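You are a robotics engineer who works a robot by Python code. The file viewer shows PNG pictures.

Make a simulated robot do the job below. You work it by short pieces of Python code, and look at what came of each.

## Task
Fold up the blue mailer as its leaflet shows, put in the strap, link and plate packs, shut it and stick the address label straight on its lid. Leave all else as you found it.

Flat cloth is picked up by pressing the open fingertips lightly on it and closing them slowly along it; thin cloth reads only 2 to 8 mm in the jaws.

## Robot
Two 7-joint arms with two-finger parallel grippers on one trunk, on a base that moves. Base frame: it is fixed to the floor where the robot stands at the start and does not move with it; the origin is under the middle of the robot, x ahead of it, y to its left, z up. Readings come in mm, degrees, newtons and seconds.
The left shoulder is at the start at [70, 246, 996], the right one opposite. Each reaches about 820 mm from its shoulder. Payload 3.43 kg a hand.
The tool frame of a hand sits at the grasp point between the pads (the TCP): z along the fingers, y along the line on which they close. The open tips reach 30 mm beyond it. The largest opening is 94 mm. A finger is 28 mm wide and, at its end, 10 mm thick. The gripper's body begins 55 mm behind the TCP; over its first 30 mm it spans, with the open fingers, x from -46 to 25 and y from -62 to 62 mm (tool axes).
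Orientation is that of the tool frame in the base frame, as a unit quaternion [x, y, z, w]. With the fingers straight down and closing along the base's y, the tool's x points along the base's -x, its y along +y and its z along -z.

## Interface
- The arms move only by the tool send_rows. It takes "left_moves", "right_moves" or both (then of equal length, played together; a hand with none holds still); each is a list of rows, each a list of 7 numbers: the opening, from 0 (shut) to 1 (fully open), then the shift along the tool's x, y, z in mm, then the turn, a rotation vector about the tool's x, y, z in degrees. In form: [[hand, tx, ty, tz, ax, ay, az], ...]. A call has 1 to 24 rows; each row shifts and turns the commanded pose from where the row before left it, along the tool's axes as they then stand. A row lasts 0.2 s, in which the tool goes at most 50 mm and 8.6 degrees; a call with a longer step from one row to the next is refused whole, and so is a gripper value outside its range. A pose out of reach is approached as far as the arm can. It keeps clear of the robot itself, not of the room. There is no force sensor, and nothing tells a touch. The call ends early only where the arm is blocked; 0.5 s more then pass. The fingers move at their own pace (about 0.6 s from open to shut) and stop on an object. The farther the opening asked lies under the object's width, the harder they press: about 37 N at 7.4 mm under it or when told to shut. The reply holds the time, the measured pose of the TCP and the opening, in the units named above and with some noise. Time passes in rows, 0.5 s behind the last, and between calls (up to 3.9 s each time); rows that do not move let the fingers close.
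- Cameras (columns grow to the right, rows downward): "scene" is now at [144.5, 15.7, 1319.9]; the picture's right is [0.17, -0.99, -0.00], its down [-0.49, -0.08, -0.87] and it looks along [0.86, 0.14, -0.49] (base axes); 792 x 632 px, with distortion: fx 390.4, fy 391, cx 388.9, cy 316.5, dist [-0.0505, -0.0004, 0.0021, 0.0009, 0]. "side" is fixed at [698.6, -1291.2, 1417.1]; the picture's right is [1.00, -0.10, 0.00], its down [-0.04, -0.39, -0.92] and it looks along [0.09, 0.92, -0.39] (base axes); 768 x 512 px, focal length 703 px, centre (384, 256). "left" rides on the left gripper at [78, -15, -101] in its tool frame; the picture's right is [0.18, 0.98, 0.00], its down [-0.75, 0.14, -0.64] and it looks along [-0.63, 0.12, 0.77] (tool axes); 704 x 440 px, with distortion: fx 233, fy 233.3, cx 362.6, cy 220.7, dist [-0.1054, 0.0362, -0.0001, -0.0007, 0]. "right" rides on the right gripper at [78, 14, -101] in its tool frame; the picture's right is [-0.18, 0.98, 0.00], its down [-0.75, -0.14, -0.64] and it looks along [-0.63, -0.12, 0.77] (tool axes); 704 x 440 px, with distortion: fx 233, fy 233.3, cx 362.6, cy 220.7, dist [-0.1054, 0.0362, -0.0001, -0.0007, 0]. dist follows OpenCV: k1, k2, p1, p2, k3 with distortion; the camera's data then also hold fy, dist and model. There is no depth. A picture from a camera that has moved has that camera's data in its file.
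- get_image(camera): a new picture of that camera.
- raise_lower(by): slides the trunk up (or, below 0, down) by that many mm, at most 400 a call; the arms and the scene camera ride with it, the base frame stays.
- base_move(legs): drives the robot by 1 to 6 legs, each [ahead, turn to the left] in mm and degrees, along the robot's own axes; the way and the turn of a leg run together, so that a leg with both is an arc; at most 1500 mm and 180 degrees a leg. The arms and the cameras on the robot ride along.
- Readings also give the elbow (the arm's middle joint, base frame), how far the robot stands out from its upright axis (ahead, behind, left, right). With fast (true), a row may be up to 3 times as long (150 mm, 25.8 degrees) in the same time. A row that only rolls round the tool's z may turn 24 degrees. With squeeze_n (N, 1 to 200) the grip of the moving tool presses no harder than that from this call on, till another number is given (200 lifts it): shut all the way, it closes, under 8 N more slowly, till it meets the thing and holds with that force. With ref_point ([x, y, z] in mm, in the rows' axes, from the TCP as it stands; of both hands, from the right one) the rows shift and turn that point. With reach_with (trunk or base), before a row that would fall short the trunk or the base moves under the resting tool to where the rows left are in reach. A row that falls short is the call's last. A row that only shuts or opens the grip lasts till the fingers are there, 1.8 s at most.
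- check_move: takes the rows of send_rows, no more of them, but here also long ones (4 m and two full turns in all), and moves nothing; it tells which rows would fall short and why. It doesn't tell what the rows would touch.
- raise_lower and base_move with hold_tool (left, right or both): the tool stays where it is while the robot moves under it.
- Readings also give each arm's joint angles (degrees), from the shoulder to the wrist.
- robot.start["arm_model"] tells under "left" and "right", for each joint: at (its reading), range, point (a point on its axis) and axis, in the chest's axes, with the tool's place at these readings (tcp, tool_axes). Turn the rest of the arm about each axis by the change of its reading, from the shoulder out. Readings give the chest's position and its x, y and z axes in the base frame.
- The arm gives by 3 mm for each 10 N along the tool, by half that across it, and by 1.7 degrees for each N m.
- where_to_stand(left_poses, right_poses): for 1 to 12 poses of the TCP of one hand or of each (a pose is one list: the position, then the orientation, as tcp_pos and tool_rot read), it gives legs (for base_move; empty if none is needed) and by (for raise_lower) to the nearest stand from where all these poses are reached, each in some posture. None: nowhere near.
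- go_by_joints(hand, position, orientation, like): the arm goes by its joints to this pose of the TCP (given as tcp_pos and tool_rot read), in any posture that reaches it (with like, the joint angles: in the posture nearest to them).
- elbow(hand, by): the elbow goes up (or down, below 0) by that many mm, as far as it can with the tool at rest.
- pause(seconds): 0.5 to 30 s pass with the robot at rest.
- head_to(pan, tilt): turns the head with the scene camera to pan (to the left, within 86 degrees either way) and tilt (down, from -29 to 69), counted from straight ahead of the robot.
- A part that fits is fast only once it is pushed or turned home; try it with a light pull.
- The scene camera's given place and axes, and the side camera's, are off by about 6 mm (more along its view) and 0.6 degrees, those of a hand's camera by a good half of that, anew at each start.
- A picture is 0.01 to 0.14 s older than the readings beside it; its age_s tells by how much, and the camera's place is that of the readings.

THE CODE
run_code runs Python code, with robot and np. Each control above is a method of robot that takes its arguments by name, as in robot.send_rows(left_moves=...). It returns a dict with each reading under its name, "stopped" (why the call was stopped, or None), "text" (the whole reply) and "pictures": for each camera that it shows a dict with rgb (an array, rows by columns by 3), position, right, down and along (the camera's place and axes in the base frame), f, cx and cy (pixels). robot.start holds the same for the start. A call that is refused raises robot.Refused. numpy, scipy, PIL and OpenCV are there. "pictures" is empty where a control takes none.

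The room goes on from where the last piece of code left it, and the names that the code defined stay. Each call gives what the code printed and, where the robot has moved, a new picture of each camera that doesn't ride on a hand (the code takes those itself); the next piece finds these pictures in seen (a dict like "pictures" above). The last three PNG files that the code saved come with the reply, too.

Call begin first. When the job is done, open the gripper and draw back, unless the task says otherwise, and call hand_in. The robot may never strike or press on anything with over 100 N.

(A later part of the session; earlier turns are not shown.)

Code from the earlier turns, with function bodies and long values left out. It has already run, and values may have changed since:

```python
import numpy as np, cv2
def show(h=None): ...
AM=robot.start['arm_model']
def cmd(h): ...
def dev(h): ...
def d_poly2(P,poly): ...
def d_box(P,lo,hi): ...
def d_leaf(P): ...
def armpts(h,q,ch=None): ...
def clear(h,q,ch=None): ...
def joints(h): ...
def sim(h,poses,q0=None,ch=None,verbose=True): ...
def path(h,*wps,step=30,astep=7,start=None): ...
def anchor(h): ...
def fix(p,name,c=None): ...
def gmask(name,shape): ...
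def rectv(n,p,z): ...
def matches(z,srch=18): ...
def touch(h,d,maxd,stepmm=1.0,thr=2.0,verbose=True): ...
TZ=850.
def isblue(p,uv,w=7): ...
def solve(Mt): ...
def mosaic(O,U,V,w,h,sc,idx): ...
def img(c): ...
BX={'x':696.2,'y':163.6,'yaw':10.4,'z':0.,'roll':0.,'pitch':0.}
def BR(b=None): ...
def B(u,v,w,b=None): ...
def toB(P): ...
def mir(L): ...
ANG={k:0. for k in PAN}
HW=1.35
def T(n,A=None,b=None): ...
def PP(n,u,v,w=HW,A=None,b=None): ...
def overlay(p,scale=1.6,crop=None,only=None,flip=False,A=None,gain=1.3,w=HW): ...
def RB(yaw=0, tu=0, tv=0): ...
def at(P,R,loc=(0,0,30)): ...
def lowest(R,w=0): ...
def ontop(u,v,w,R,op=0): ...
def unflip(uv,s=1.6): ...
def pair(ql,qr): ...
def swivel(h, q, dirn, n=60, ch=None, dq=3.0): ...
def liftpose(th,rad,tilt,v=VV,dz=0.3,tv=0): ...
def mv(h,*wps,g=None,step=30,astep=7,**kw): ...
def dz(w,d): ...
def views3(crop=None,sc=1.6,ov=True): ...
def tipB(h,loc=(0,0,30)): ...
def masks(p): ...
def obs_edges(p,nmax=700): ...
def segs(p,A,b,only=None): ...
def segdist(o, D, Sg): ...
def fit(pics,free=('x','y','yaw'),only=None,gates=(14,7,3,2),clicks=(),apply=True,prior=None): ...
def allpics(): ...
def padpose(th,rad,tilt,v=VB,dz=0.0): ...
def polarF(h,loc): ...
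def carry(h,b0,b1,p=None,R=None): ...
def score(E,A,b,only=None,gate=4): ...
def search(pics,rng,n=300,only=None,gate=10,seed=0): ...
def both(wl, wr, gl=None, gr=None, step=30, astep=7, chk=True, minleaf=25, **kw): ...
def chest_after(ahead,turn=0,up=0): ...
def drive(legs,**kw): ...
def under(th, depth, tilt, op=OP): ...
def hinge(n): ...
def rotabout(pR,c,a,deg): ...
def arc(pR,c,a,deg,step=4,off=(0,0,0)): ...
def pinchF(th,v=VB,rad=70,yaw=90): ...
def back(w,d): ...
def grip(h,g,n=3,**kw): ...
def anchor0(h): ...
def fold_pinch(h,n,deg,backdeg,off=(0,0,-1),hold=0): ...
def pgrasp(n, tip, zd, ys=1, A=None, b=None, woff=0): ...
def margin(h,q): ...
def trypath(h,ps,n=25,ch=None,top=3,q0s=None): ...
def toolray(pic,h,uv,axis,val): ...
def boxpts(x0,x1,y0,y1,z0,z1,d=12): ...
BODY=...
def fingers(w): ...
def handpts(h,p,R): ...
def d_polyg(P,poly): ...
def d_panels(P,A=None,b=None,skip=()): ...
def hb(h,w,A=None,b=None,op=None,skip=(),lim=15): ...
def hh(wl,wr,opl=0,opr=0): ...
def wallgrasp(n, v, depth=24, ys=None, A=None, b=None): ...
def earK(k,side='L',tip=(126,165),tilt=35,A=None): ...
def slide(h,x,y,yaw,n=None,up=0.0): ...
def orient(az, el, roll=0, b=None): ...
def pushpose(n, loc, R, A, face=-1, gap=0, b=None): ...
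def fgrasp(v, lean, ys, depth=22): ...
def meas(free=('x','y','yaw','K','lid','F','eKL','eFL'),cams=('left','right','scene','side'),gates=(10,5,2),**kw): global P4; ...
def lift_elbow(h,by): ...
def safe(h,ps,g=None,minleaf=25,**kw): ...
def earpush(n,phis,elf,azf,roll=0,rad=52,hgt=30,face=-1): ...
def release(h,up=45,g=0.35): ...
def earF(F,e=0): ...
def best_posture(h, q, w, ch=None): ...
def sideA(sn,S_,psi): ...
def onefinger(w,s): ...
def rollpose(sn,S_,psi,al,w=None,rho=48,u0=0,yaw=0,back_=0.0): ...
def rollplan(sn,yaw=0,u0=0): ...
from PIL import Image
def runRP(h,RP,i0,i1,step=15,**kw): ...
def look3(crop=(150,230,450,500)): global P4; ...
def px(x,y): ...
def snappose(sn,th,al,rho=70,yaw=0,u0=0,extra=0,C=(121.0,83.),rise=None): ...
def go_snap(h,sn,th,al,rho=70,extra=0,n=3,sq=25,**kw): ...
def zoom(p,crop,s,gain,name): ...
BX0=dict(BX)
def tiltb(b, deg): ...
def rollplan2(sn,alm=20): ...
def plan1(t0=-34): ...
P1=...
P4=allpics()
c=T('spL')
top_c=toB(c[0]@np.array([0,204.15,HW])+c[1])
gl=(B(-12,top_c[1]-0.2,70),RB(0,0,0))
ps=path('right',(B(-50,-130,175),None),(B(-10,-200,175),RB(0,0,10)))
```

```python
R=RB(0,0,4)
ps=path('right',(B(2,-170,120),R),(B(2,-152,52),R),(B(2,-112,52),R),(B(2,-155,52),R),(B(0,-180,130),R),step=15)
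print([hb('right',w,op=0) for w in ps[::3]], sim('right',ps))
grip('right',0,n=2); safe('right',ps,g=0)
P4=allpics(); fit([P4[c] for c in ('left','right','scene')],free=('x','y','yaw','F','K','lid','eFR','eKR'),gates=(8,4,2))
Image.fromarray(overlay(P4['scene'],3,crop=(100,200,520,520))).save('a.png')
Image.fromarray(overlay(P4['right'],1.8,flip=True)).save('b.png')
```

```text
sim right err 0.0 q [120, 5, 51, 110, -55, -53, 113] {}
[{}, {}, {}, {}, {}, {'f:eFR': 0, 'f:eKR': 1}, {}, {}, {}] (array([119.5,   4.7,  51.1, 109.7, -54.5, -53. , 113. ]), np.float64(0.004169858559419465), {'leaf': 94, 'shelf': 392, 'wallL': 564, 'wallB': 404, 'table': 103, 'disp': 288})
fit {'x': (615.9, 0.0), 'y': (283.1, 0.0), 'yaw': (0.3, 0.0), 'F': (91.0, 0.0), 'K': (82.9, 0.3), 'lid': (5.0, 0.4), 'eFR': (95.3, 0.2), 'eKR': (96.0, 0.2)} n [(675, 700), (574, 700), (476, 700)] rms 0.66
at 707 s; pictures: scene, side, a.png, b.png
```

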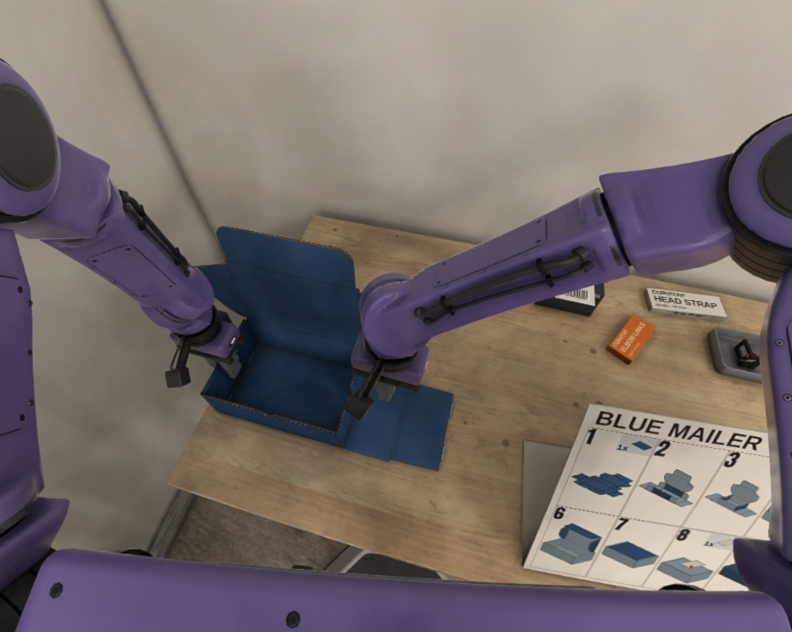

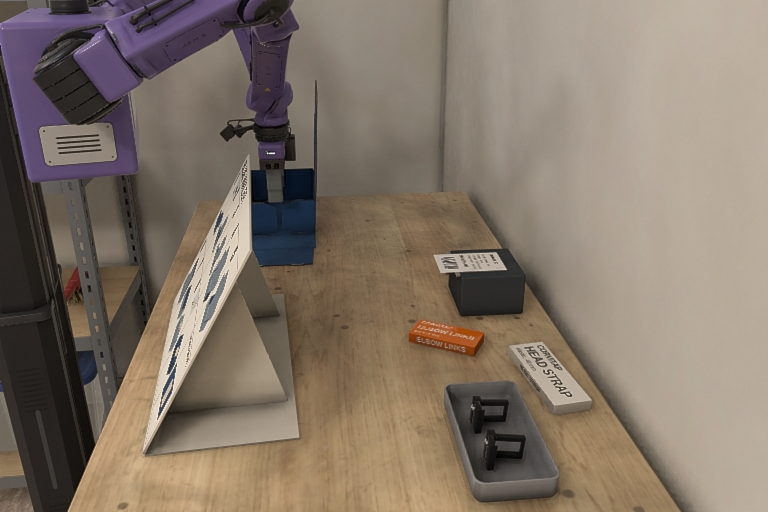

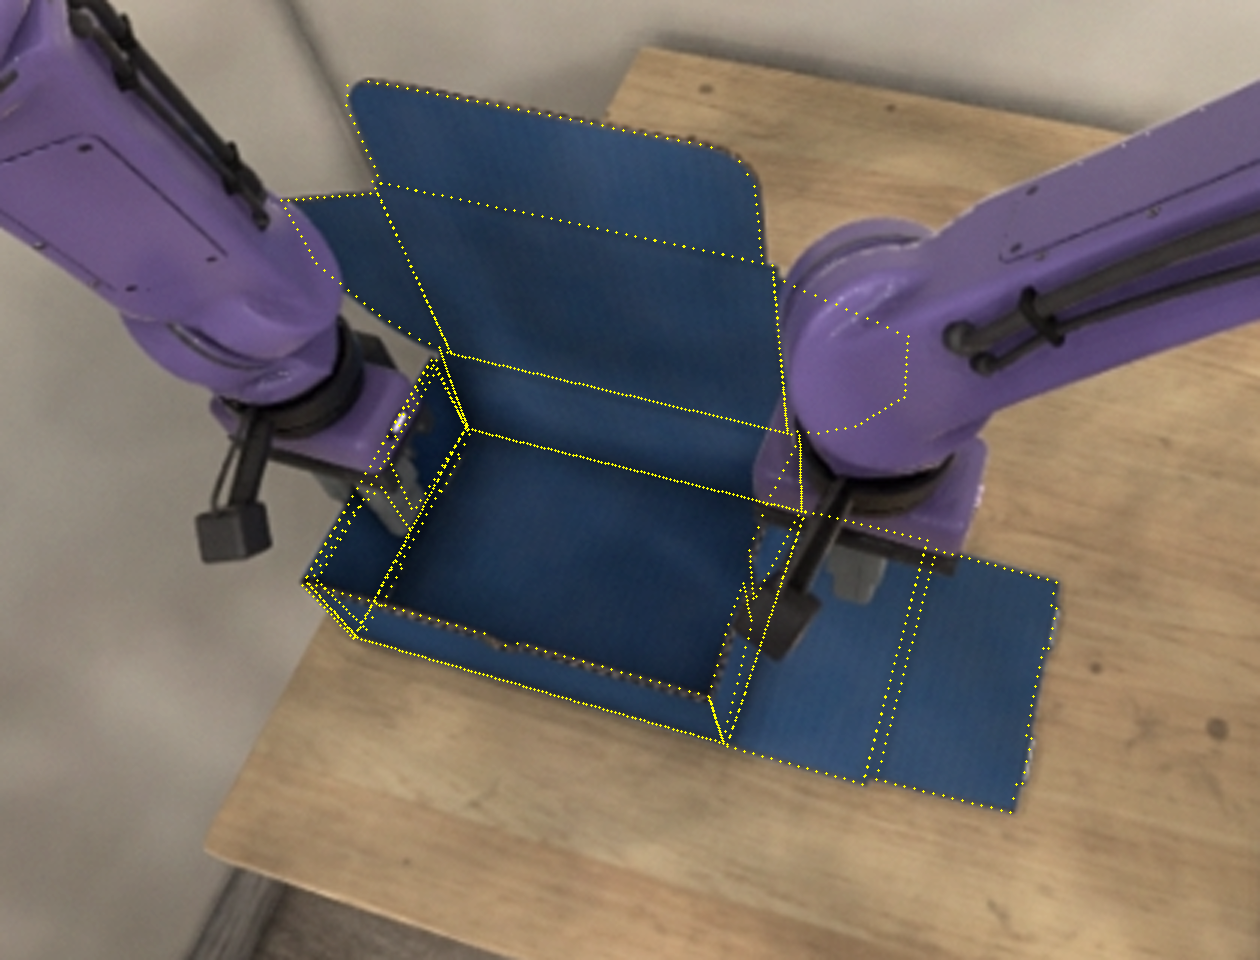

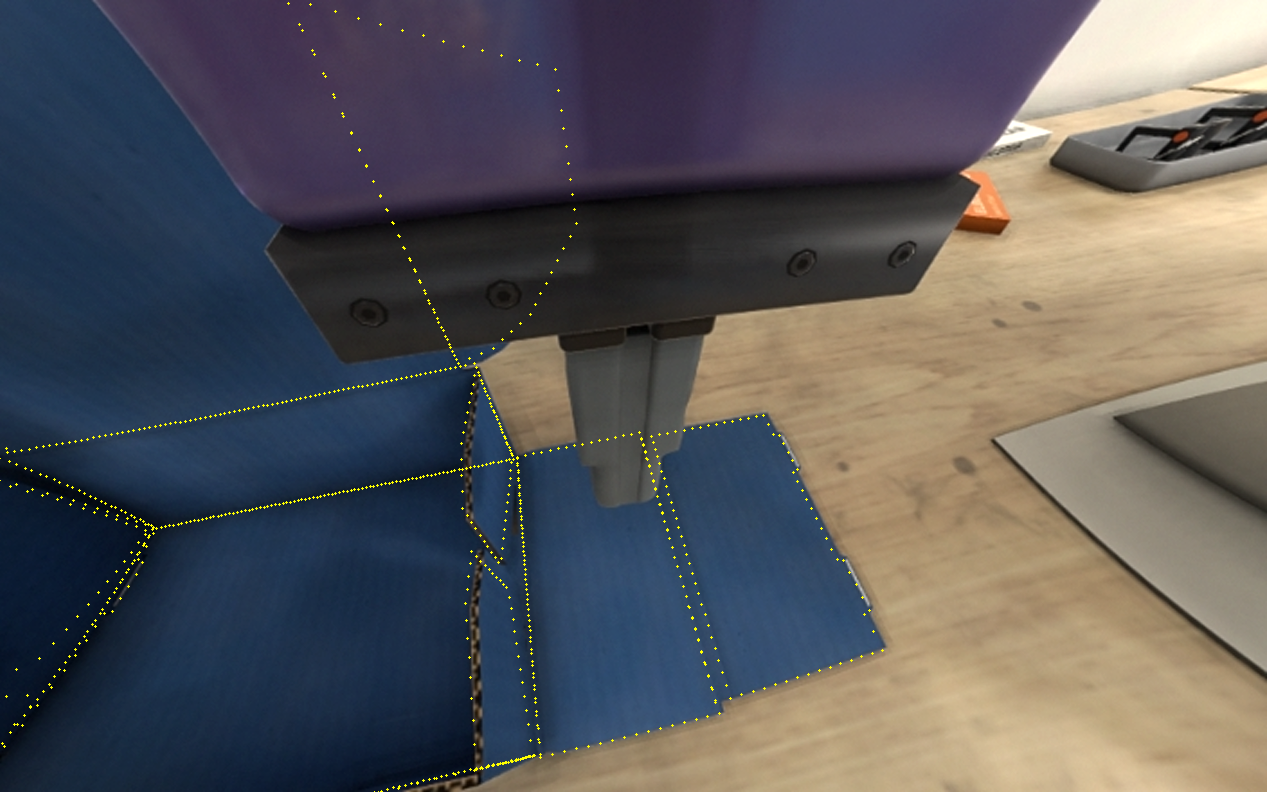

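```python
ANG.update(K=86.5,lid=1)
BXF=dict(BX); GL0=cmd('left')
P1=plan1(); w0=P1[0][0]
pre=(w0[0]+BR()@np.array([32,0,6.]),w0[1])
ps=path('right',(B(20,-262,130),RB(0,-10,8)),dz(pre,60),pre)
print([hb('right',w,op=0) for w in ps[::2]], sim('right',ps)); print(np.round(toB(pre[0])),(fingers(0)@pre[1].T+pre[0])[:,2].min()-TZ)
safe('right',ps,g=0)
tl=[carry('left',BXF,tiltb(BXF,a),*GL0) for a in (2,4,6,8,10,11.5)]
safe('left',tl); BX.update(tiltb(BXF,11.5)); show()
P4=allpics()
Image.fromarray(overlay(P4['scene'],3,crop=(100,200,520,520))).save('a.png')
Image.fromarray(overlay(P4['right'],1.8,flip=True)).save('b.png')
Image.fromarray(overlay(P4['side'],5,crop=(200,100,400,290))).save('c.png')
```

```text
sim right err 0.1 q [88, 17, 55, 67, -17, -87, 67] {'leaf': 42, 'table': 64}
[{}, {}, {}, {}, {}] (array([ 88. ,  16.9,  55.3,  66.8, -16.9, -87.5,  66.7]), np.float64(0.08856990958719003), {'leaf': 42, 'shelf': 449, 'wallL': 660, 'wallB': 215, 'table': 64, 'disp': 123})
[ 109. -263.   43.] 8.787459381775875
left [608.  412.4 920.1] z [-0.0, -0.2, -0.98] y [0.0, 0.98, -0.2] w 13.5 J [130, 16, -10, 107, 24, -32, -37] elb [476.2, 385.6, 1405.3]
right [726.8  20.5 891.3] z [-0.56, 0.11, -0.82] y [-0.01, 0.99, 0.14] w 0.4 J [94, 11, 42, 66, -5, -83, 58] elb [659.4, -205.6, 1250.1]
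t 712.6 chest [250.6, -2.2, 1251.2] base [250.7, -1.6, 12.0]
at 713 s; pictures: scene, side, a.png, b.png, c.png
```

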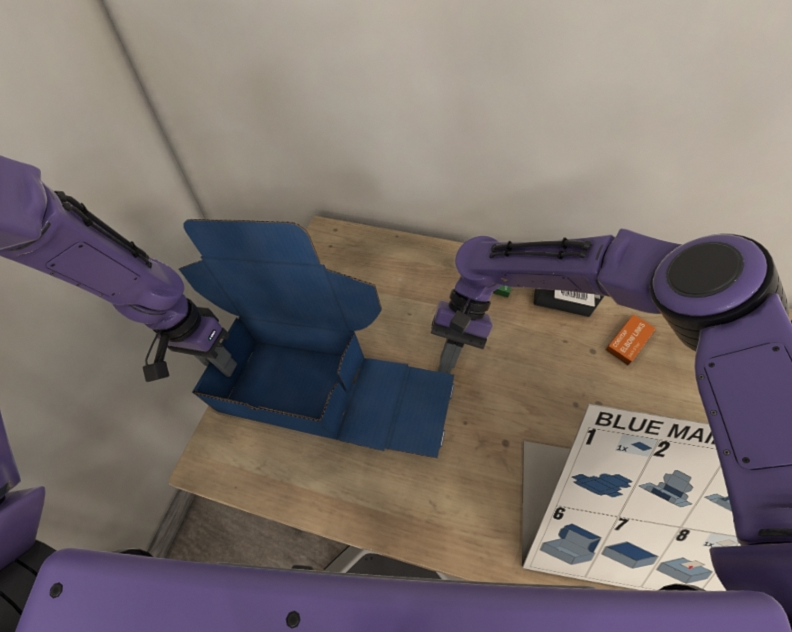

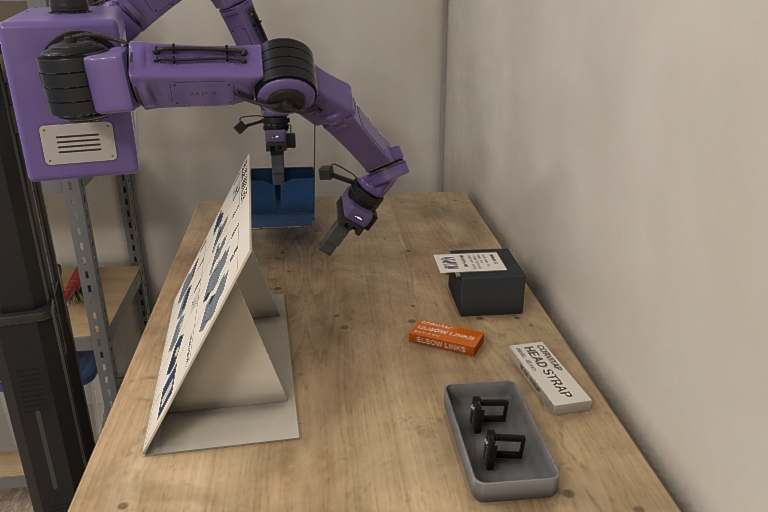

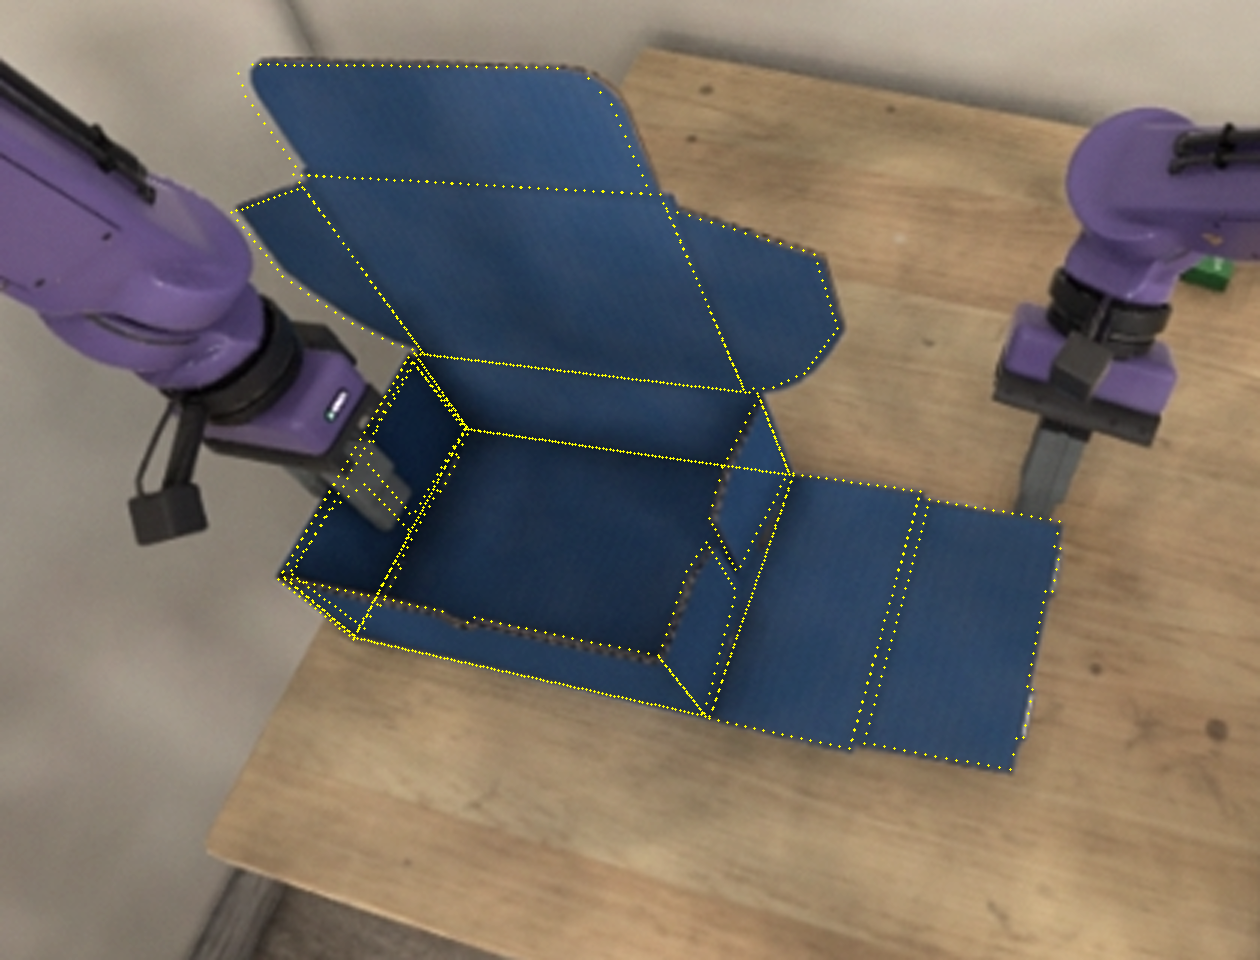

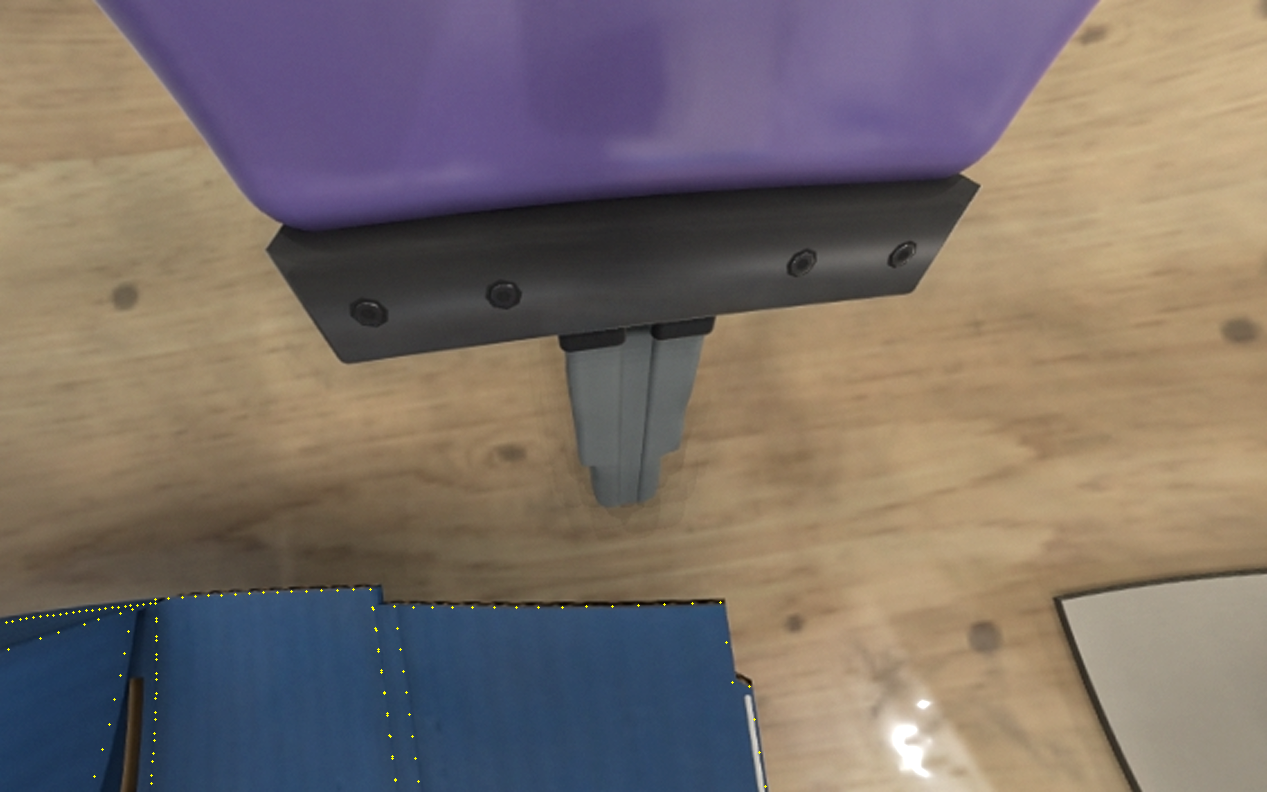

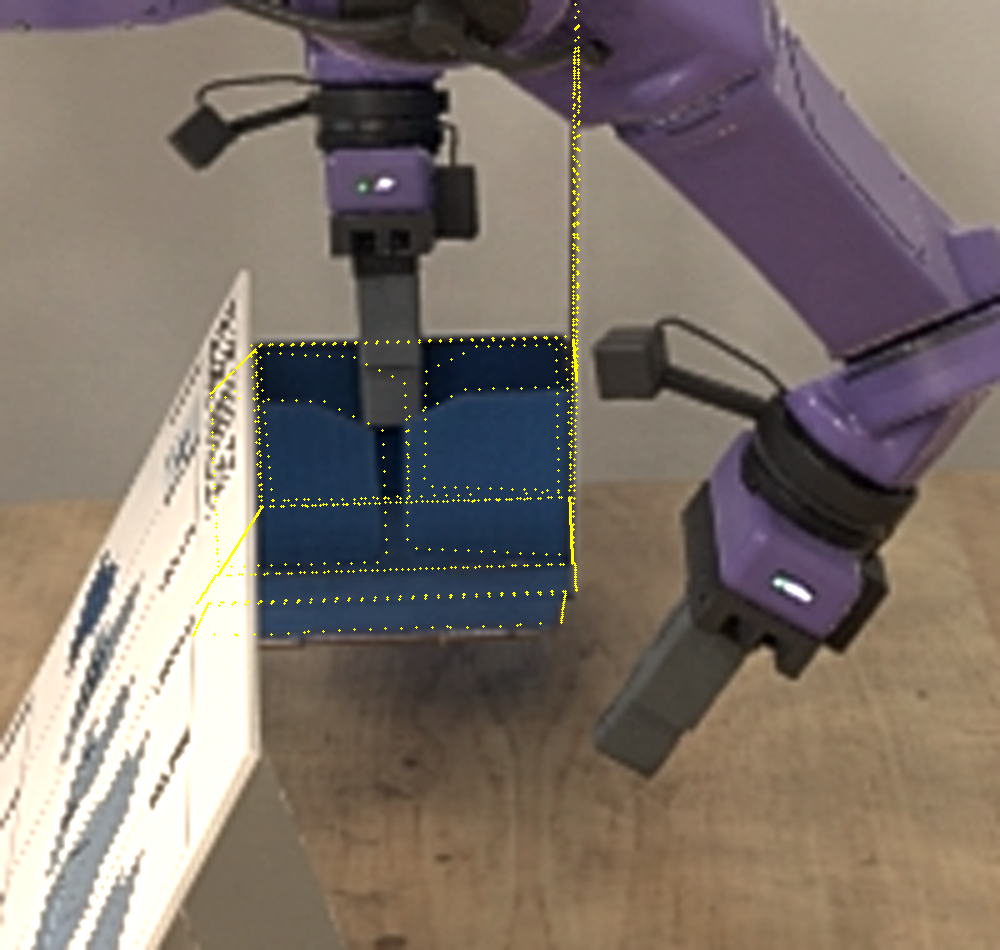

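```python
bt=dict(BX); BX.update(BXF)
wu=(B(75,-246,48),P1[0][0][1])
print(hb('right',wu,b=bt,op=0), hb('right',wu,A=sideA('R',24,7),op=0,lim=25))
mv('right',wu,g=0,step=12)
safe('left',[carry('left',BXF,tiltb(BXF,a),*GL0) for a in (10,8.5,7,5.5,4,2.5,1.2,0)])
ANG.update(SR=24,spR=3.5,IR=3.5); show()
P4=allpics(); fit([P4[c] for c in ('left','right','scene')],free=('x','y','yaw','SR','spR'),gates=(10,5,2))
Image.fromarray(overlay(P4['scene'],3,crop=(100,200,520,520))).save('a.png')
Image.fromarray(overlay(P4['right'],1.8,flip=True)).save('b.png')
```

```text
{'f:IR': 2} {'f:IR': 0}
left [607.1 398.2 920.6] z [-0.0, -0.01, -1.0] y [0.01, 1.0, -0.01] w 13.6 J [131, 4, -10, 113, 23, -22, -33] elb [493.4, 323.8, 1417.5]
right [694.5  36.9 896.9] z [-0.56, 0.11, -0.82] y [-0.01, 0.99, 0.14] w 0.4 J [96, 12, 43, 75, -8, -77, 61] elb [662.0, -206.7, 1260.9]
t 716.0 chest [250.6, -2.7, 1251.3] base [250.7, -1.6, 12.0]
fit {'x': (614.8, 0.0), 'y': (283.9, 0.0), 'yaw': (-0.8, 0.0), 'SR': (28.0, 0.4), 'spR': (-13.8, 1.2)} n [(665, 700), (214, 538), (270, 700)] rms 0.68
at 716 s; pictures: scene, side, a.png, b.png
```

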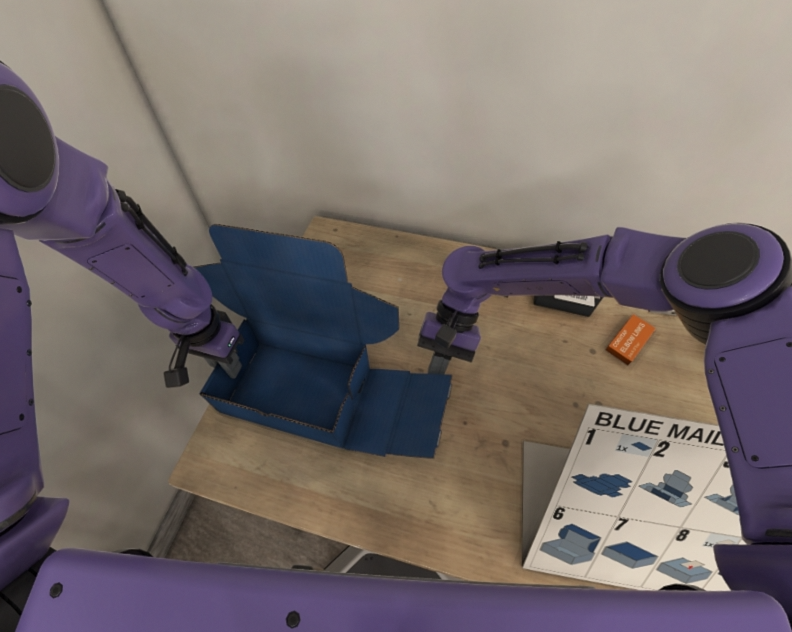

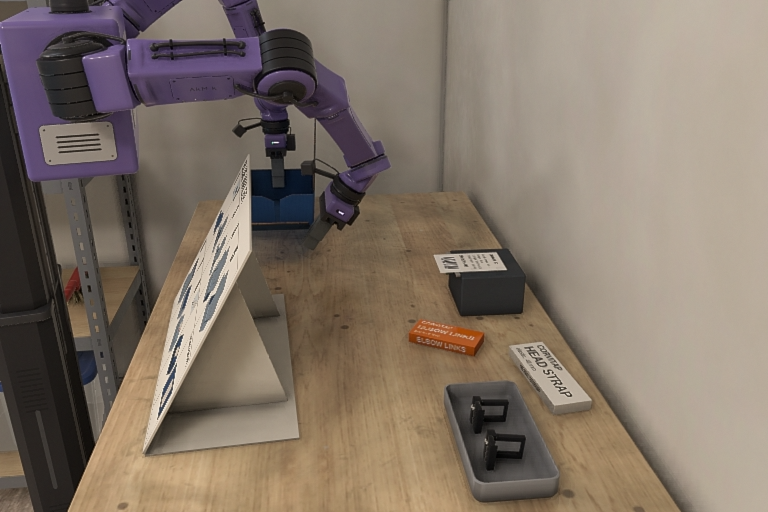

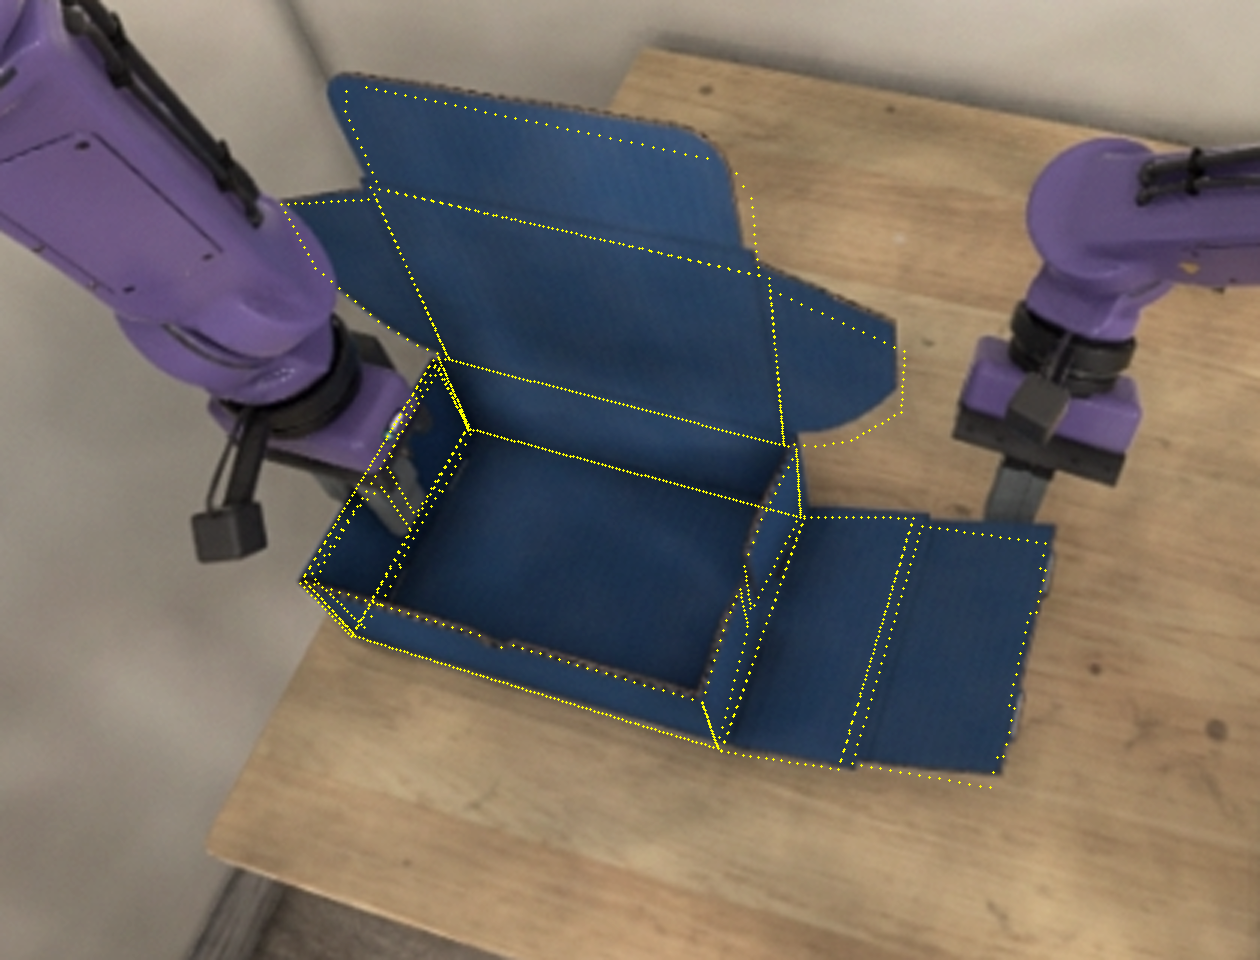

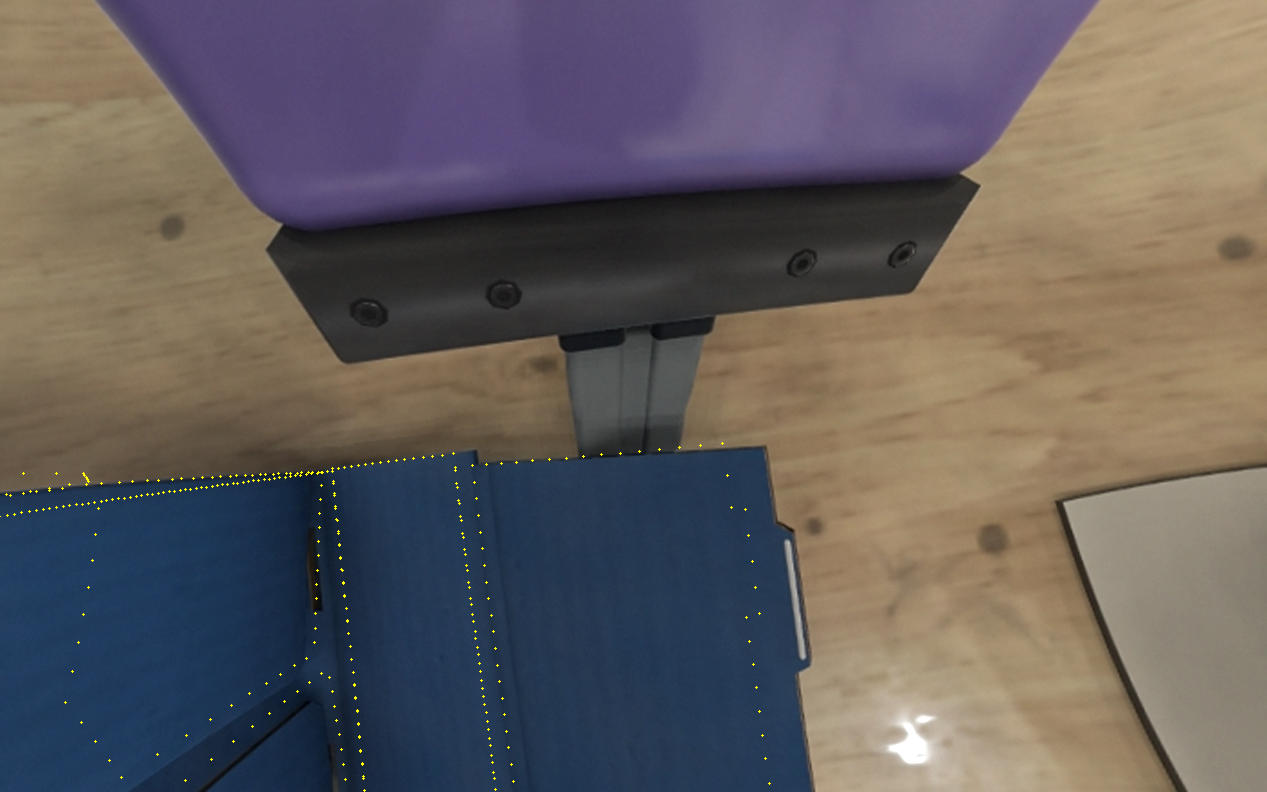

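```python
BX.update(tiltb(BXF,2.5)); ANG.update(SR=19,spR=3,IR=3,SL=93)
fit([P4[c] for c in ('left','right','scene')],free=('x','y','z','yaw','roll','SR','spR','SL','K','lid'),gates=(14,8,4,2))
Image.fromarray(overlay(P4['scene'],3,crop=(100,200,520,520))).save('a.png')
Image.fromarray(overlay(P4['left'],1.8,flip=True)).save('b.png')
```

```text
fit {'x': (614.4, 0.0), 'y': (277.5, 0.1), 'z': (9.1, 0.4), 'yaw': (-0.7, 0.0), 'roll': (-3.5, 0.1), 'SR': (16.4, 0.3), 'spR': (7.8, 0.4), 'SL': (89.9, 0.1), 'K': (84.7, 0.1), 'lid': (2.9, 0.2)} n [(667, 700), (459, 538), (525, 700)] rms 0.57
at 716 s; pictures: a.png, b.png
```

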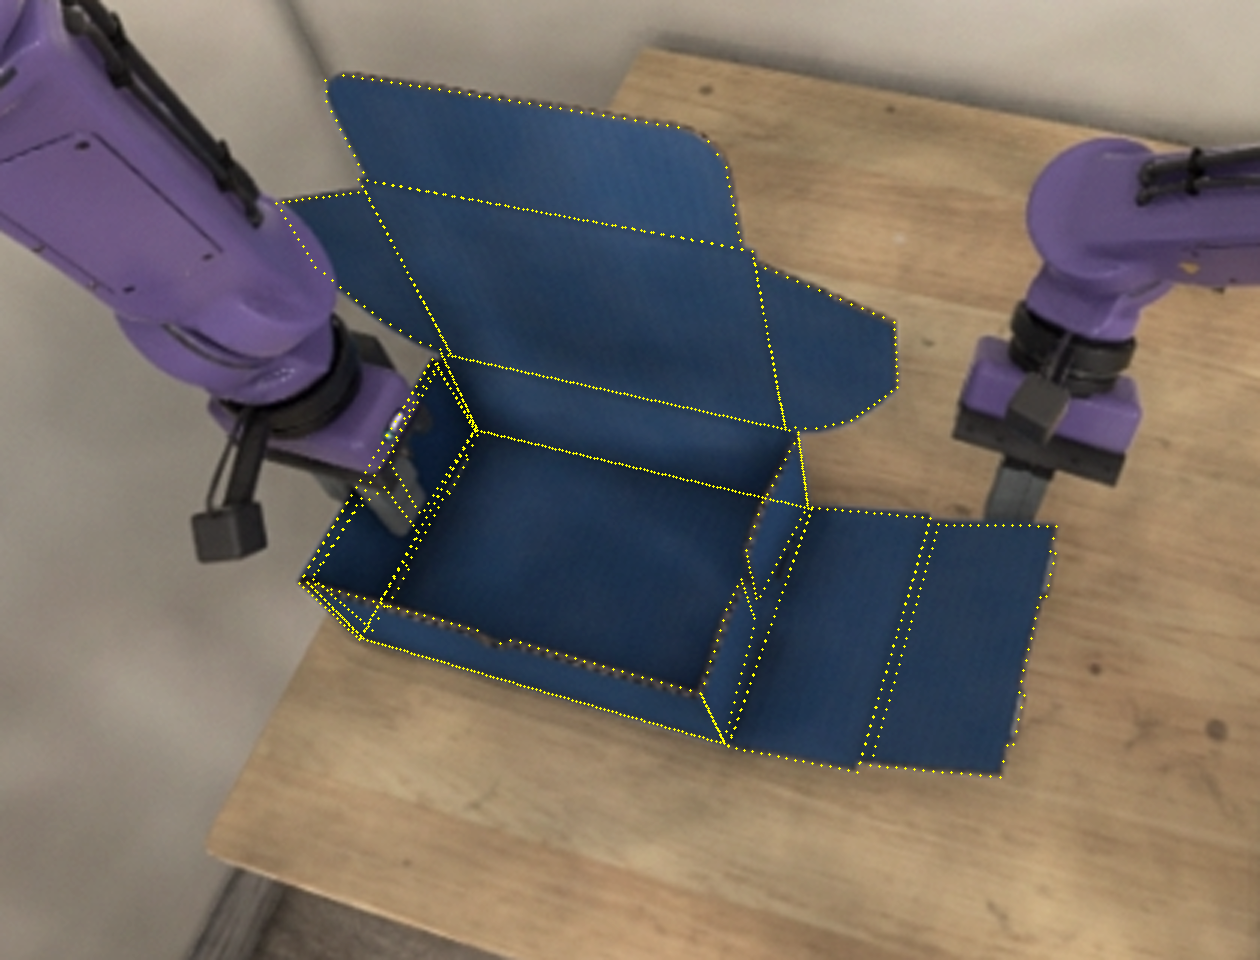

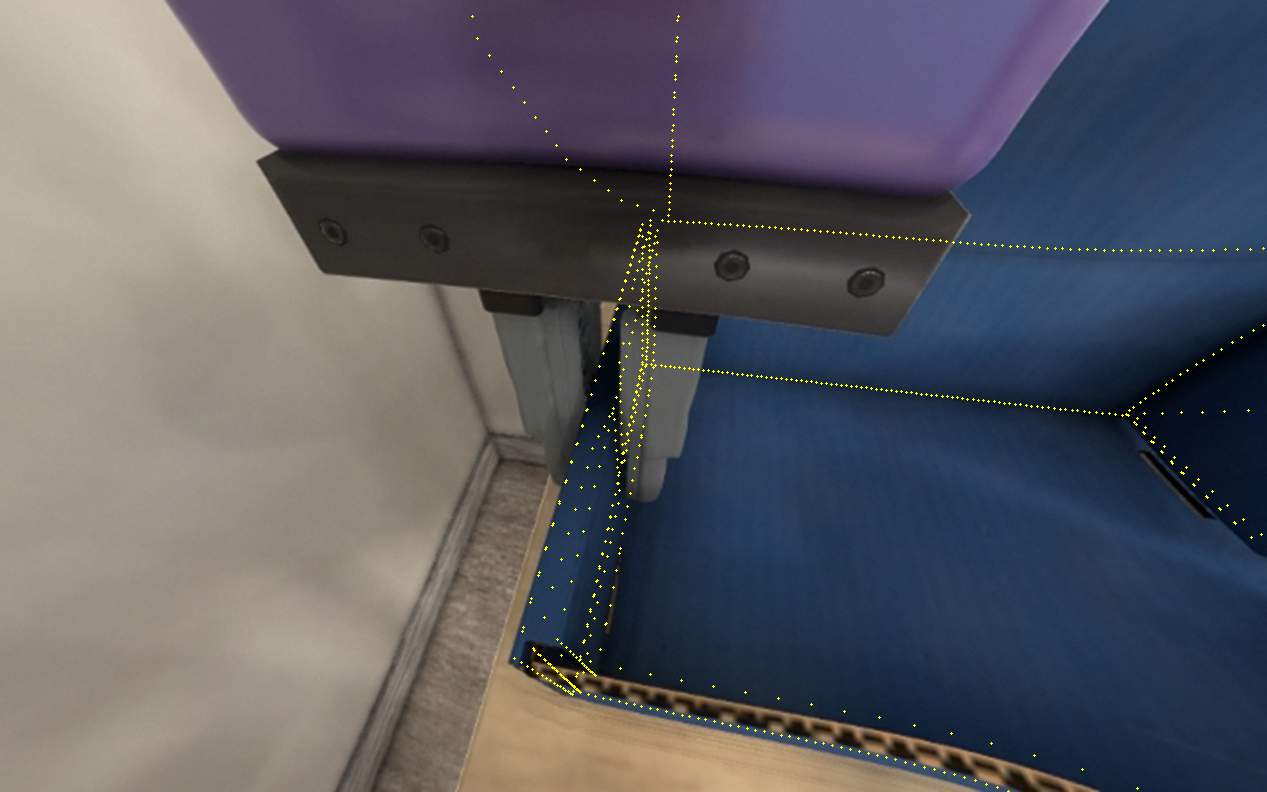

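```python
grip('left',24/94,n=2)
p,R=cmd('left'); mv('left',(p+[0,-0.5,-26],R),g=24/94,step=10)
print(grip('left',0,n=4,squeeze_n=40),dev('left'))
BX.update(BXF); ANG.update(SR=22,spR=4,IR=4,SL=90)
P4=allpics(); fit([P4[c] for c in ('left','right','scene')],free=('x','y','z','yaw','roll','SR','spR','SL','K','lid'),gates=(14,8,4,2))
Image.fromarray(overlay(P4['scene'],3,crop=(100,200,520,520))).save('a.png')
Image.fromarray(overlay(P4['left'],1.8,flip=True)).save('b.png')
```

```text
12.7 (array([-0.5,  1.5,  0.6]), array([-0.2,  0.2,  0.2]))
fit {'x': (616.0, 0.0), 'y': (281.5, 0.2), 'z': (-1.0, 0.3), 'yaw': (0.5, 0.0), 'roll': (-0.7, 0.1), 'SR': (-4.0, 0.4), 'spR': (14.9, 0.9), 'SL': (88.9, 0.1), 'K': (86.5, 0.1), 'lid': (-0.8, 0.2)} n [(662, 700), (591, 700), (501, 700)] rms 0.84
at 719 s; pictures: scene, side, a.png, b.png
```

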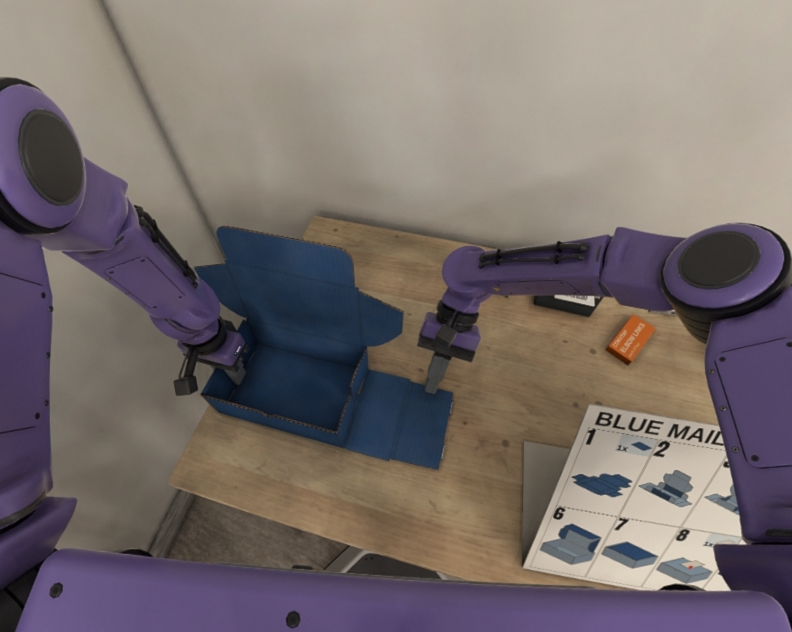

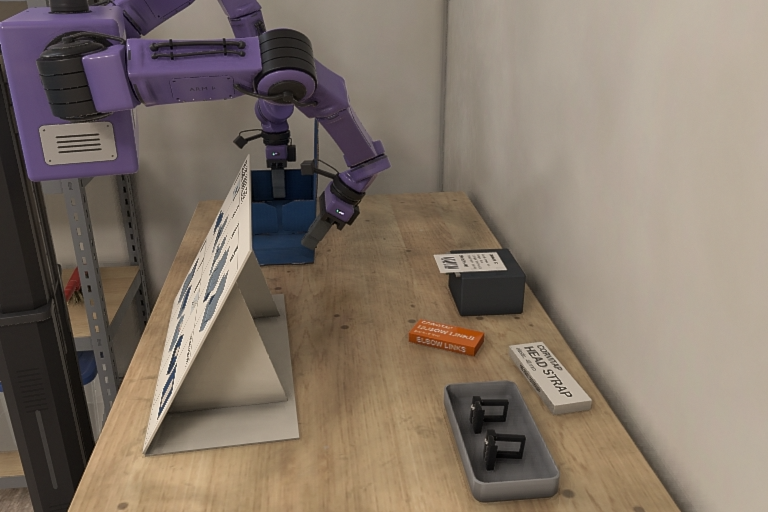

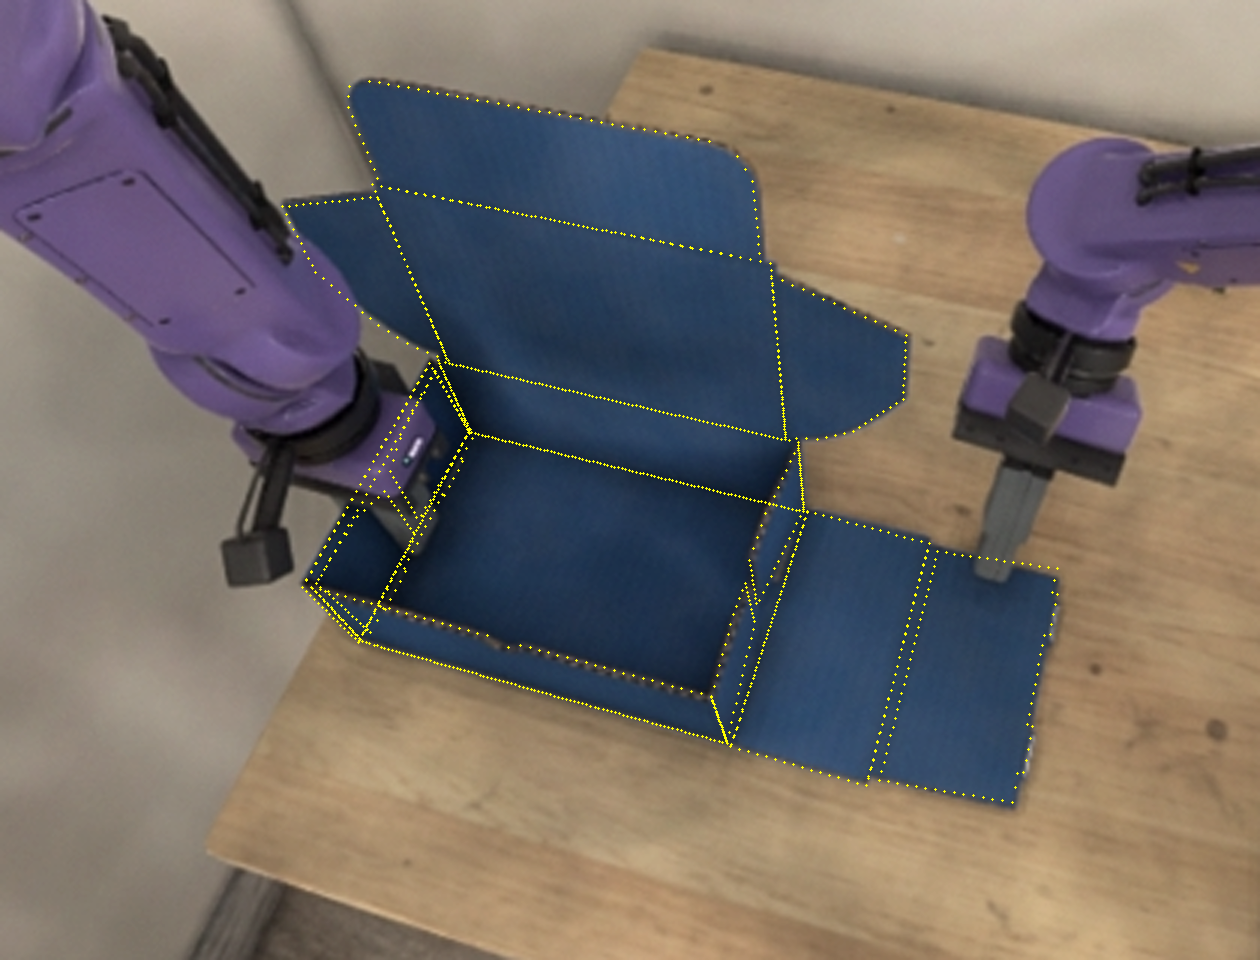

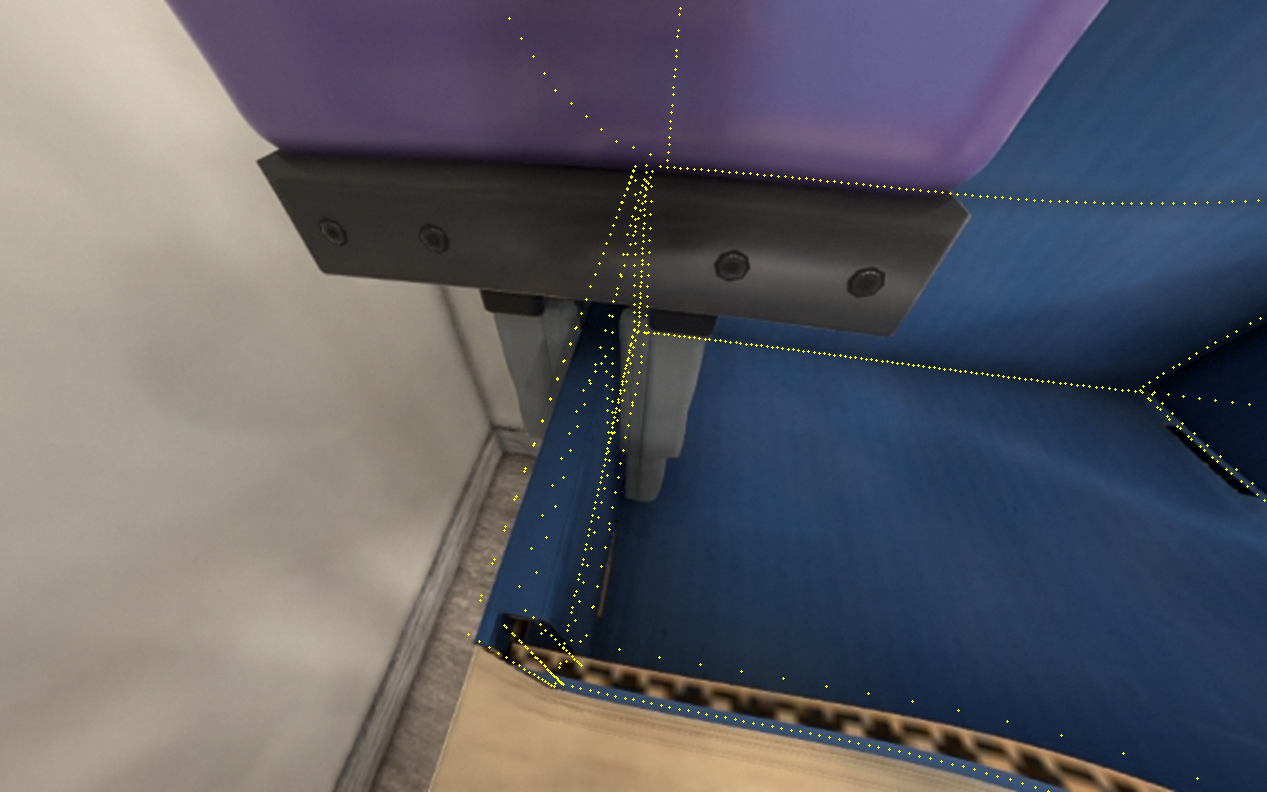

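```python
BX.update(x=616,y=282.5,z=0,roll=0,pitch=0,yaw=0.4); ANG.update(SR=0,spR=0,IR=0,SL=90,K=86.5,lid=0.5)
BXF=dict(BX); GL0=cmd('left')
mv('right',(B(112,-248,46),wu[1]),g=0,step=15)
safe('left',[carry('left',BXF,tiltb(BXF,a),*GL0) for a in (2,4,6,8,10,11.5)])
P4=allpics(); bt=tiltb(BXF,11.5); BX.update(bt)
fit([P4[c] for c in ('left','right','scene')],free=('x','y','z','yaw','roll','SR'),gates=(10,4,2)); bt=dict(BX); BX.update(BXF)
print('flap edge height',round(PP('IR',72,-250,0,b=bt)[2]-TZ,1) if PP('IR',72,-250,0,b=bt).ndim==1 else PP('IR',72,-250,0,b=bt))
print(hb('right',wu,b=bt,op=0))
```

```text
fit {'x': (615.7, 0.0), 'y': (285.4, 0.1), 'z': (23.8, 0.2), 'yaw': (0.5, 0.0), 'roll': (-10.4, 0.1), 'SR': (2.4, 0.1)} n [(563, 700), (314, 382), (523, 700)] rms 0.82
flap edge height 74.4
{'f:IR': 2}
at 722 s; pictures: scene, side
```

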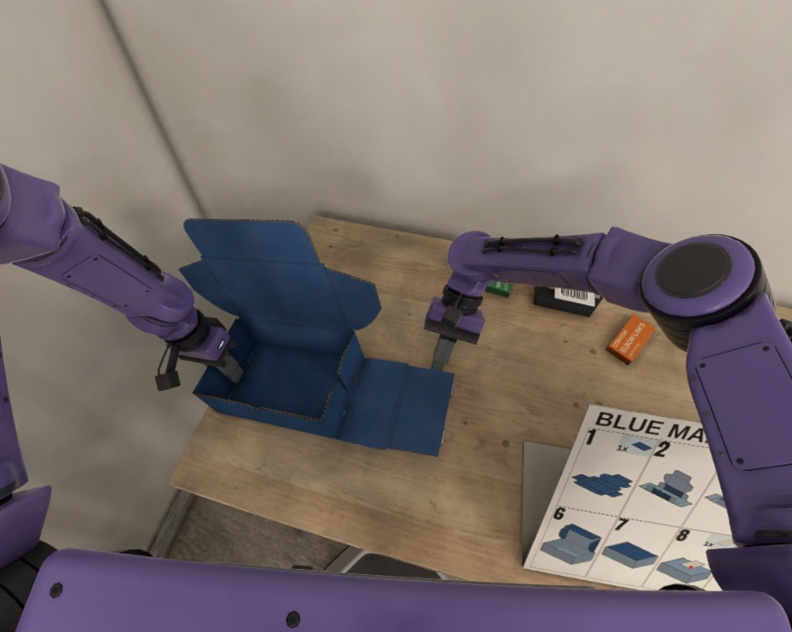

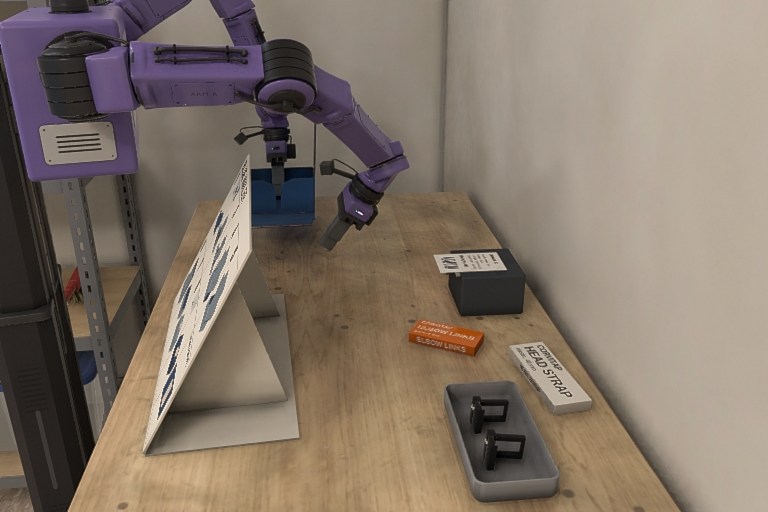

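```python
mv('right',wu,g=0,step=12)
safe('left',[carry('left',BXF,tiltb(BXF,a),*GL0) for a in (10,8.5,7,5.5,4,2.5,1.2,0,-0.6)])
BX.update(BXF)
def plan1b():
    out=[]
    for S_ in (27,32,37,42,47,52,57):
        A=sideA('R',S_,S_*0.32); tu=np.interp(S_,[24,52],[-34,0]); tv=np.interp(S_,[24,45],[8,20]); u=np.interp(S_,[27,52],[58,0])
        out.append((pushpose('IR',(u,np.interp(S_,[24,45],[-250,-256])),RB(0,tu,tv),A),0,A))
    return out
P1=plan1b()
for w,_,A in P1: print(A['SR'],np.round(toB(w[0])),hb('right',w,A,op=0))
P4=allpics(); ANG.update(SR=22,spR=4,IR=4); fit([P4[c] for c in ('left','right','scene')],free=('x','y','z','yaw','roll','SR','spR'),gates=(10,4,2),apply=False)
Image.fromarray(overlay(P4['scene'],3,crop=(100,200,520,520))).save('a.png')
```

```text
27 [  73. -265.   54.] {'f:IR': 3}
32 [  59. -262.   73.] {'f:IR': 2}
37 [  44. -253.   94.] {'f:IR': 0}
42 [  30. -243.  112.] {'f:IR': 1}
47 [  15. -230.  127.] {'f:IR': 0}
52 [   0. -217.  138.] {'f:IR': 0}
57 [  -0. -203.  147.] {'f:IR': 0}
fit {'x': (613.3, 0.0), 'y': (280.1, 0.0), 'z': (4.5, 0.2), 'yaw': (-0.4, 0.0), 'roll': (-0.3, 0.1), 'SR': (23.2, 0.2), 'spR': (7.0, 0.4)} n [(569, 700), (561, 700), (502, 700)] rms 0.82
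at 725 s; pictures: scene, side, a.png
```

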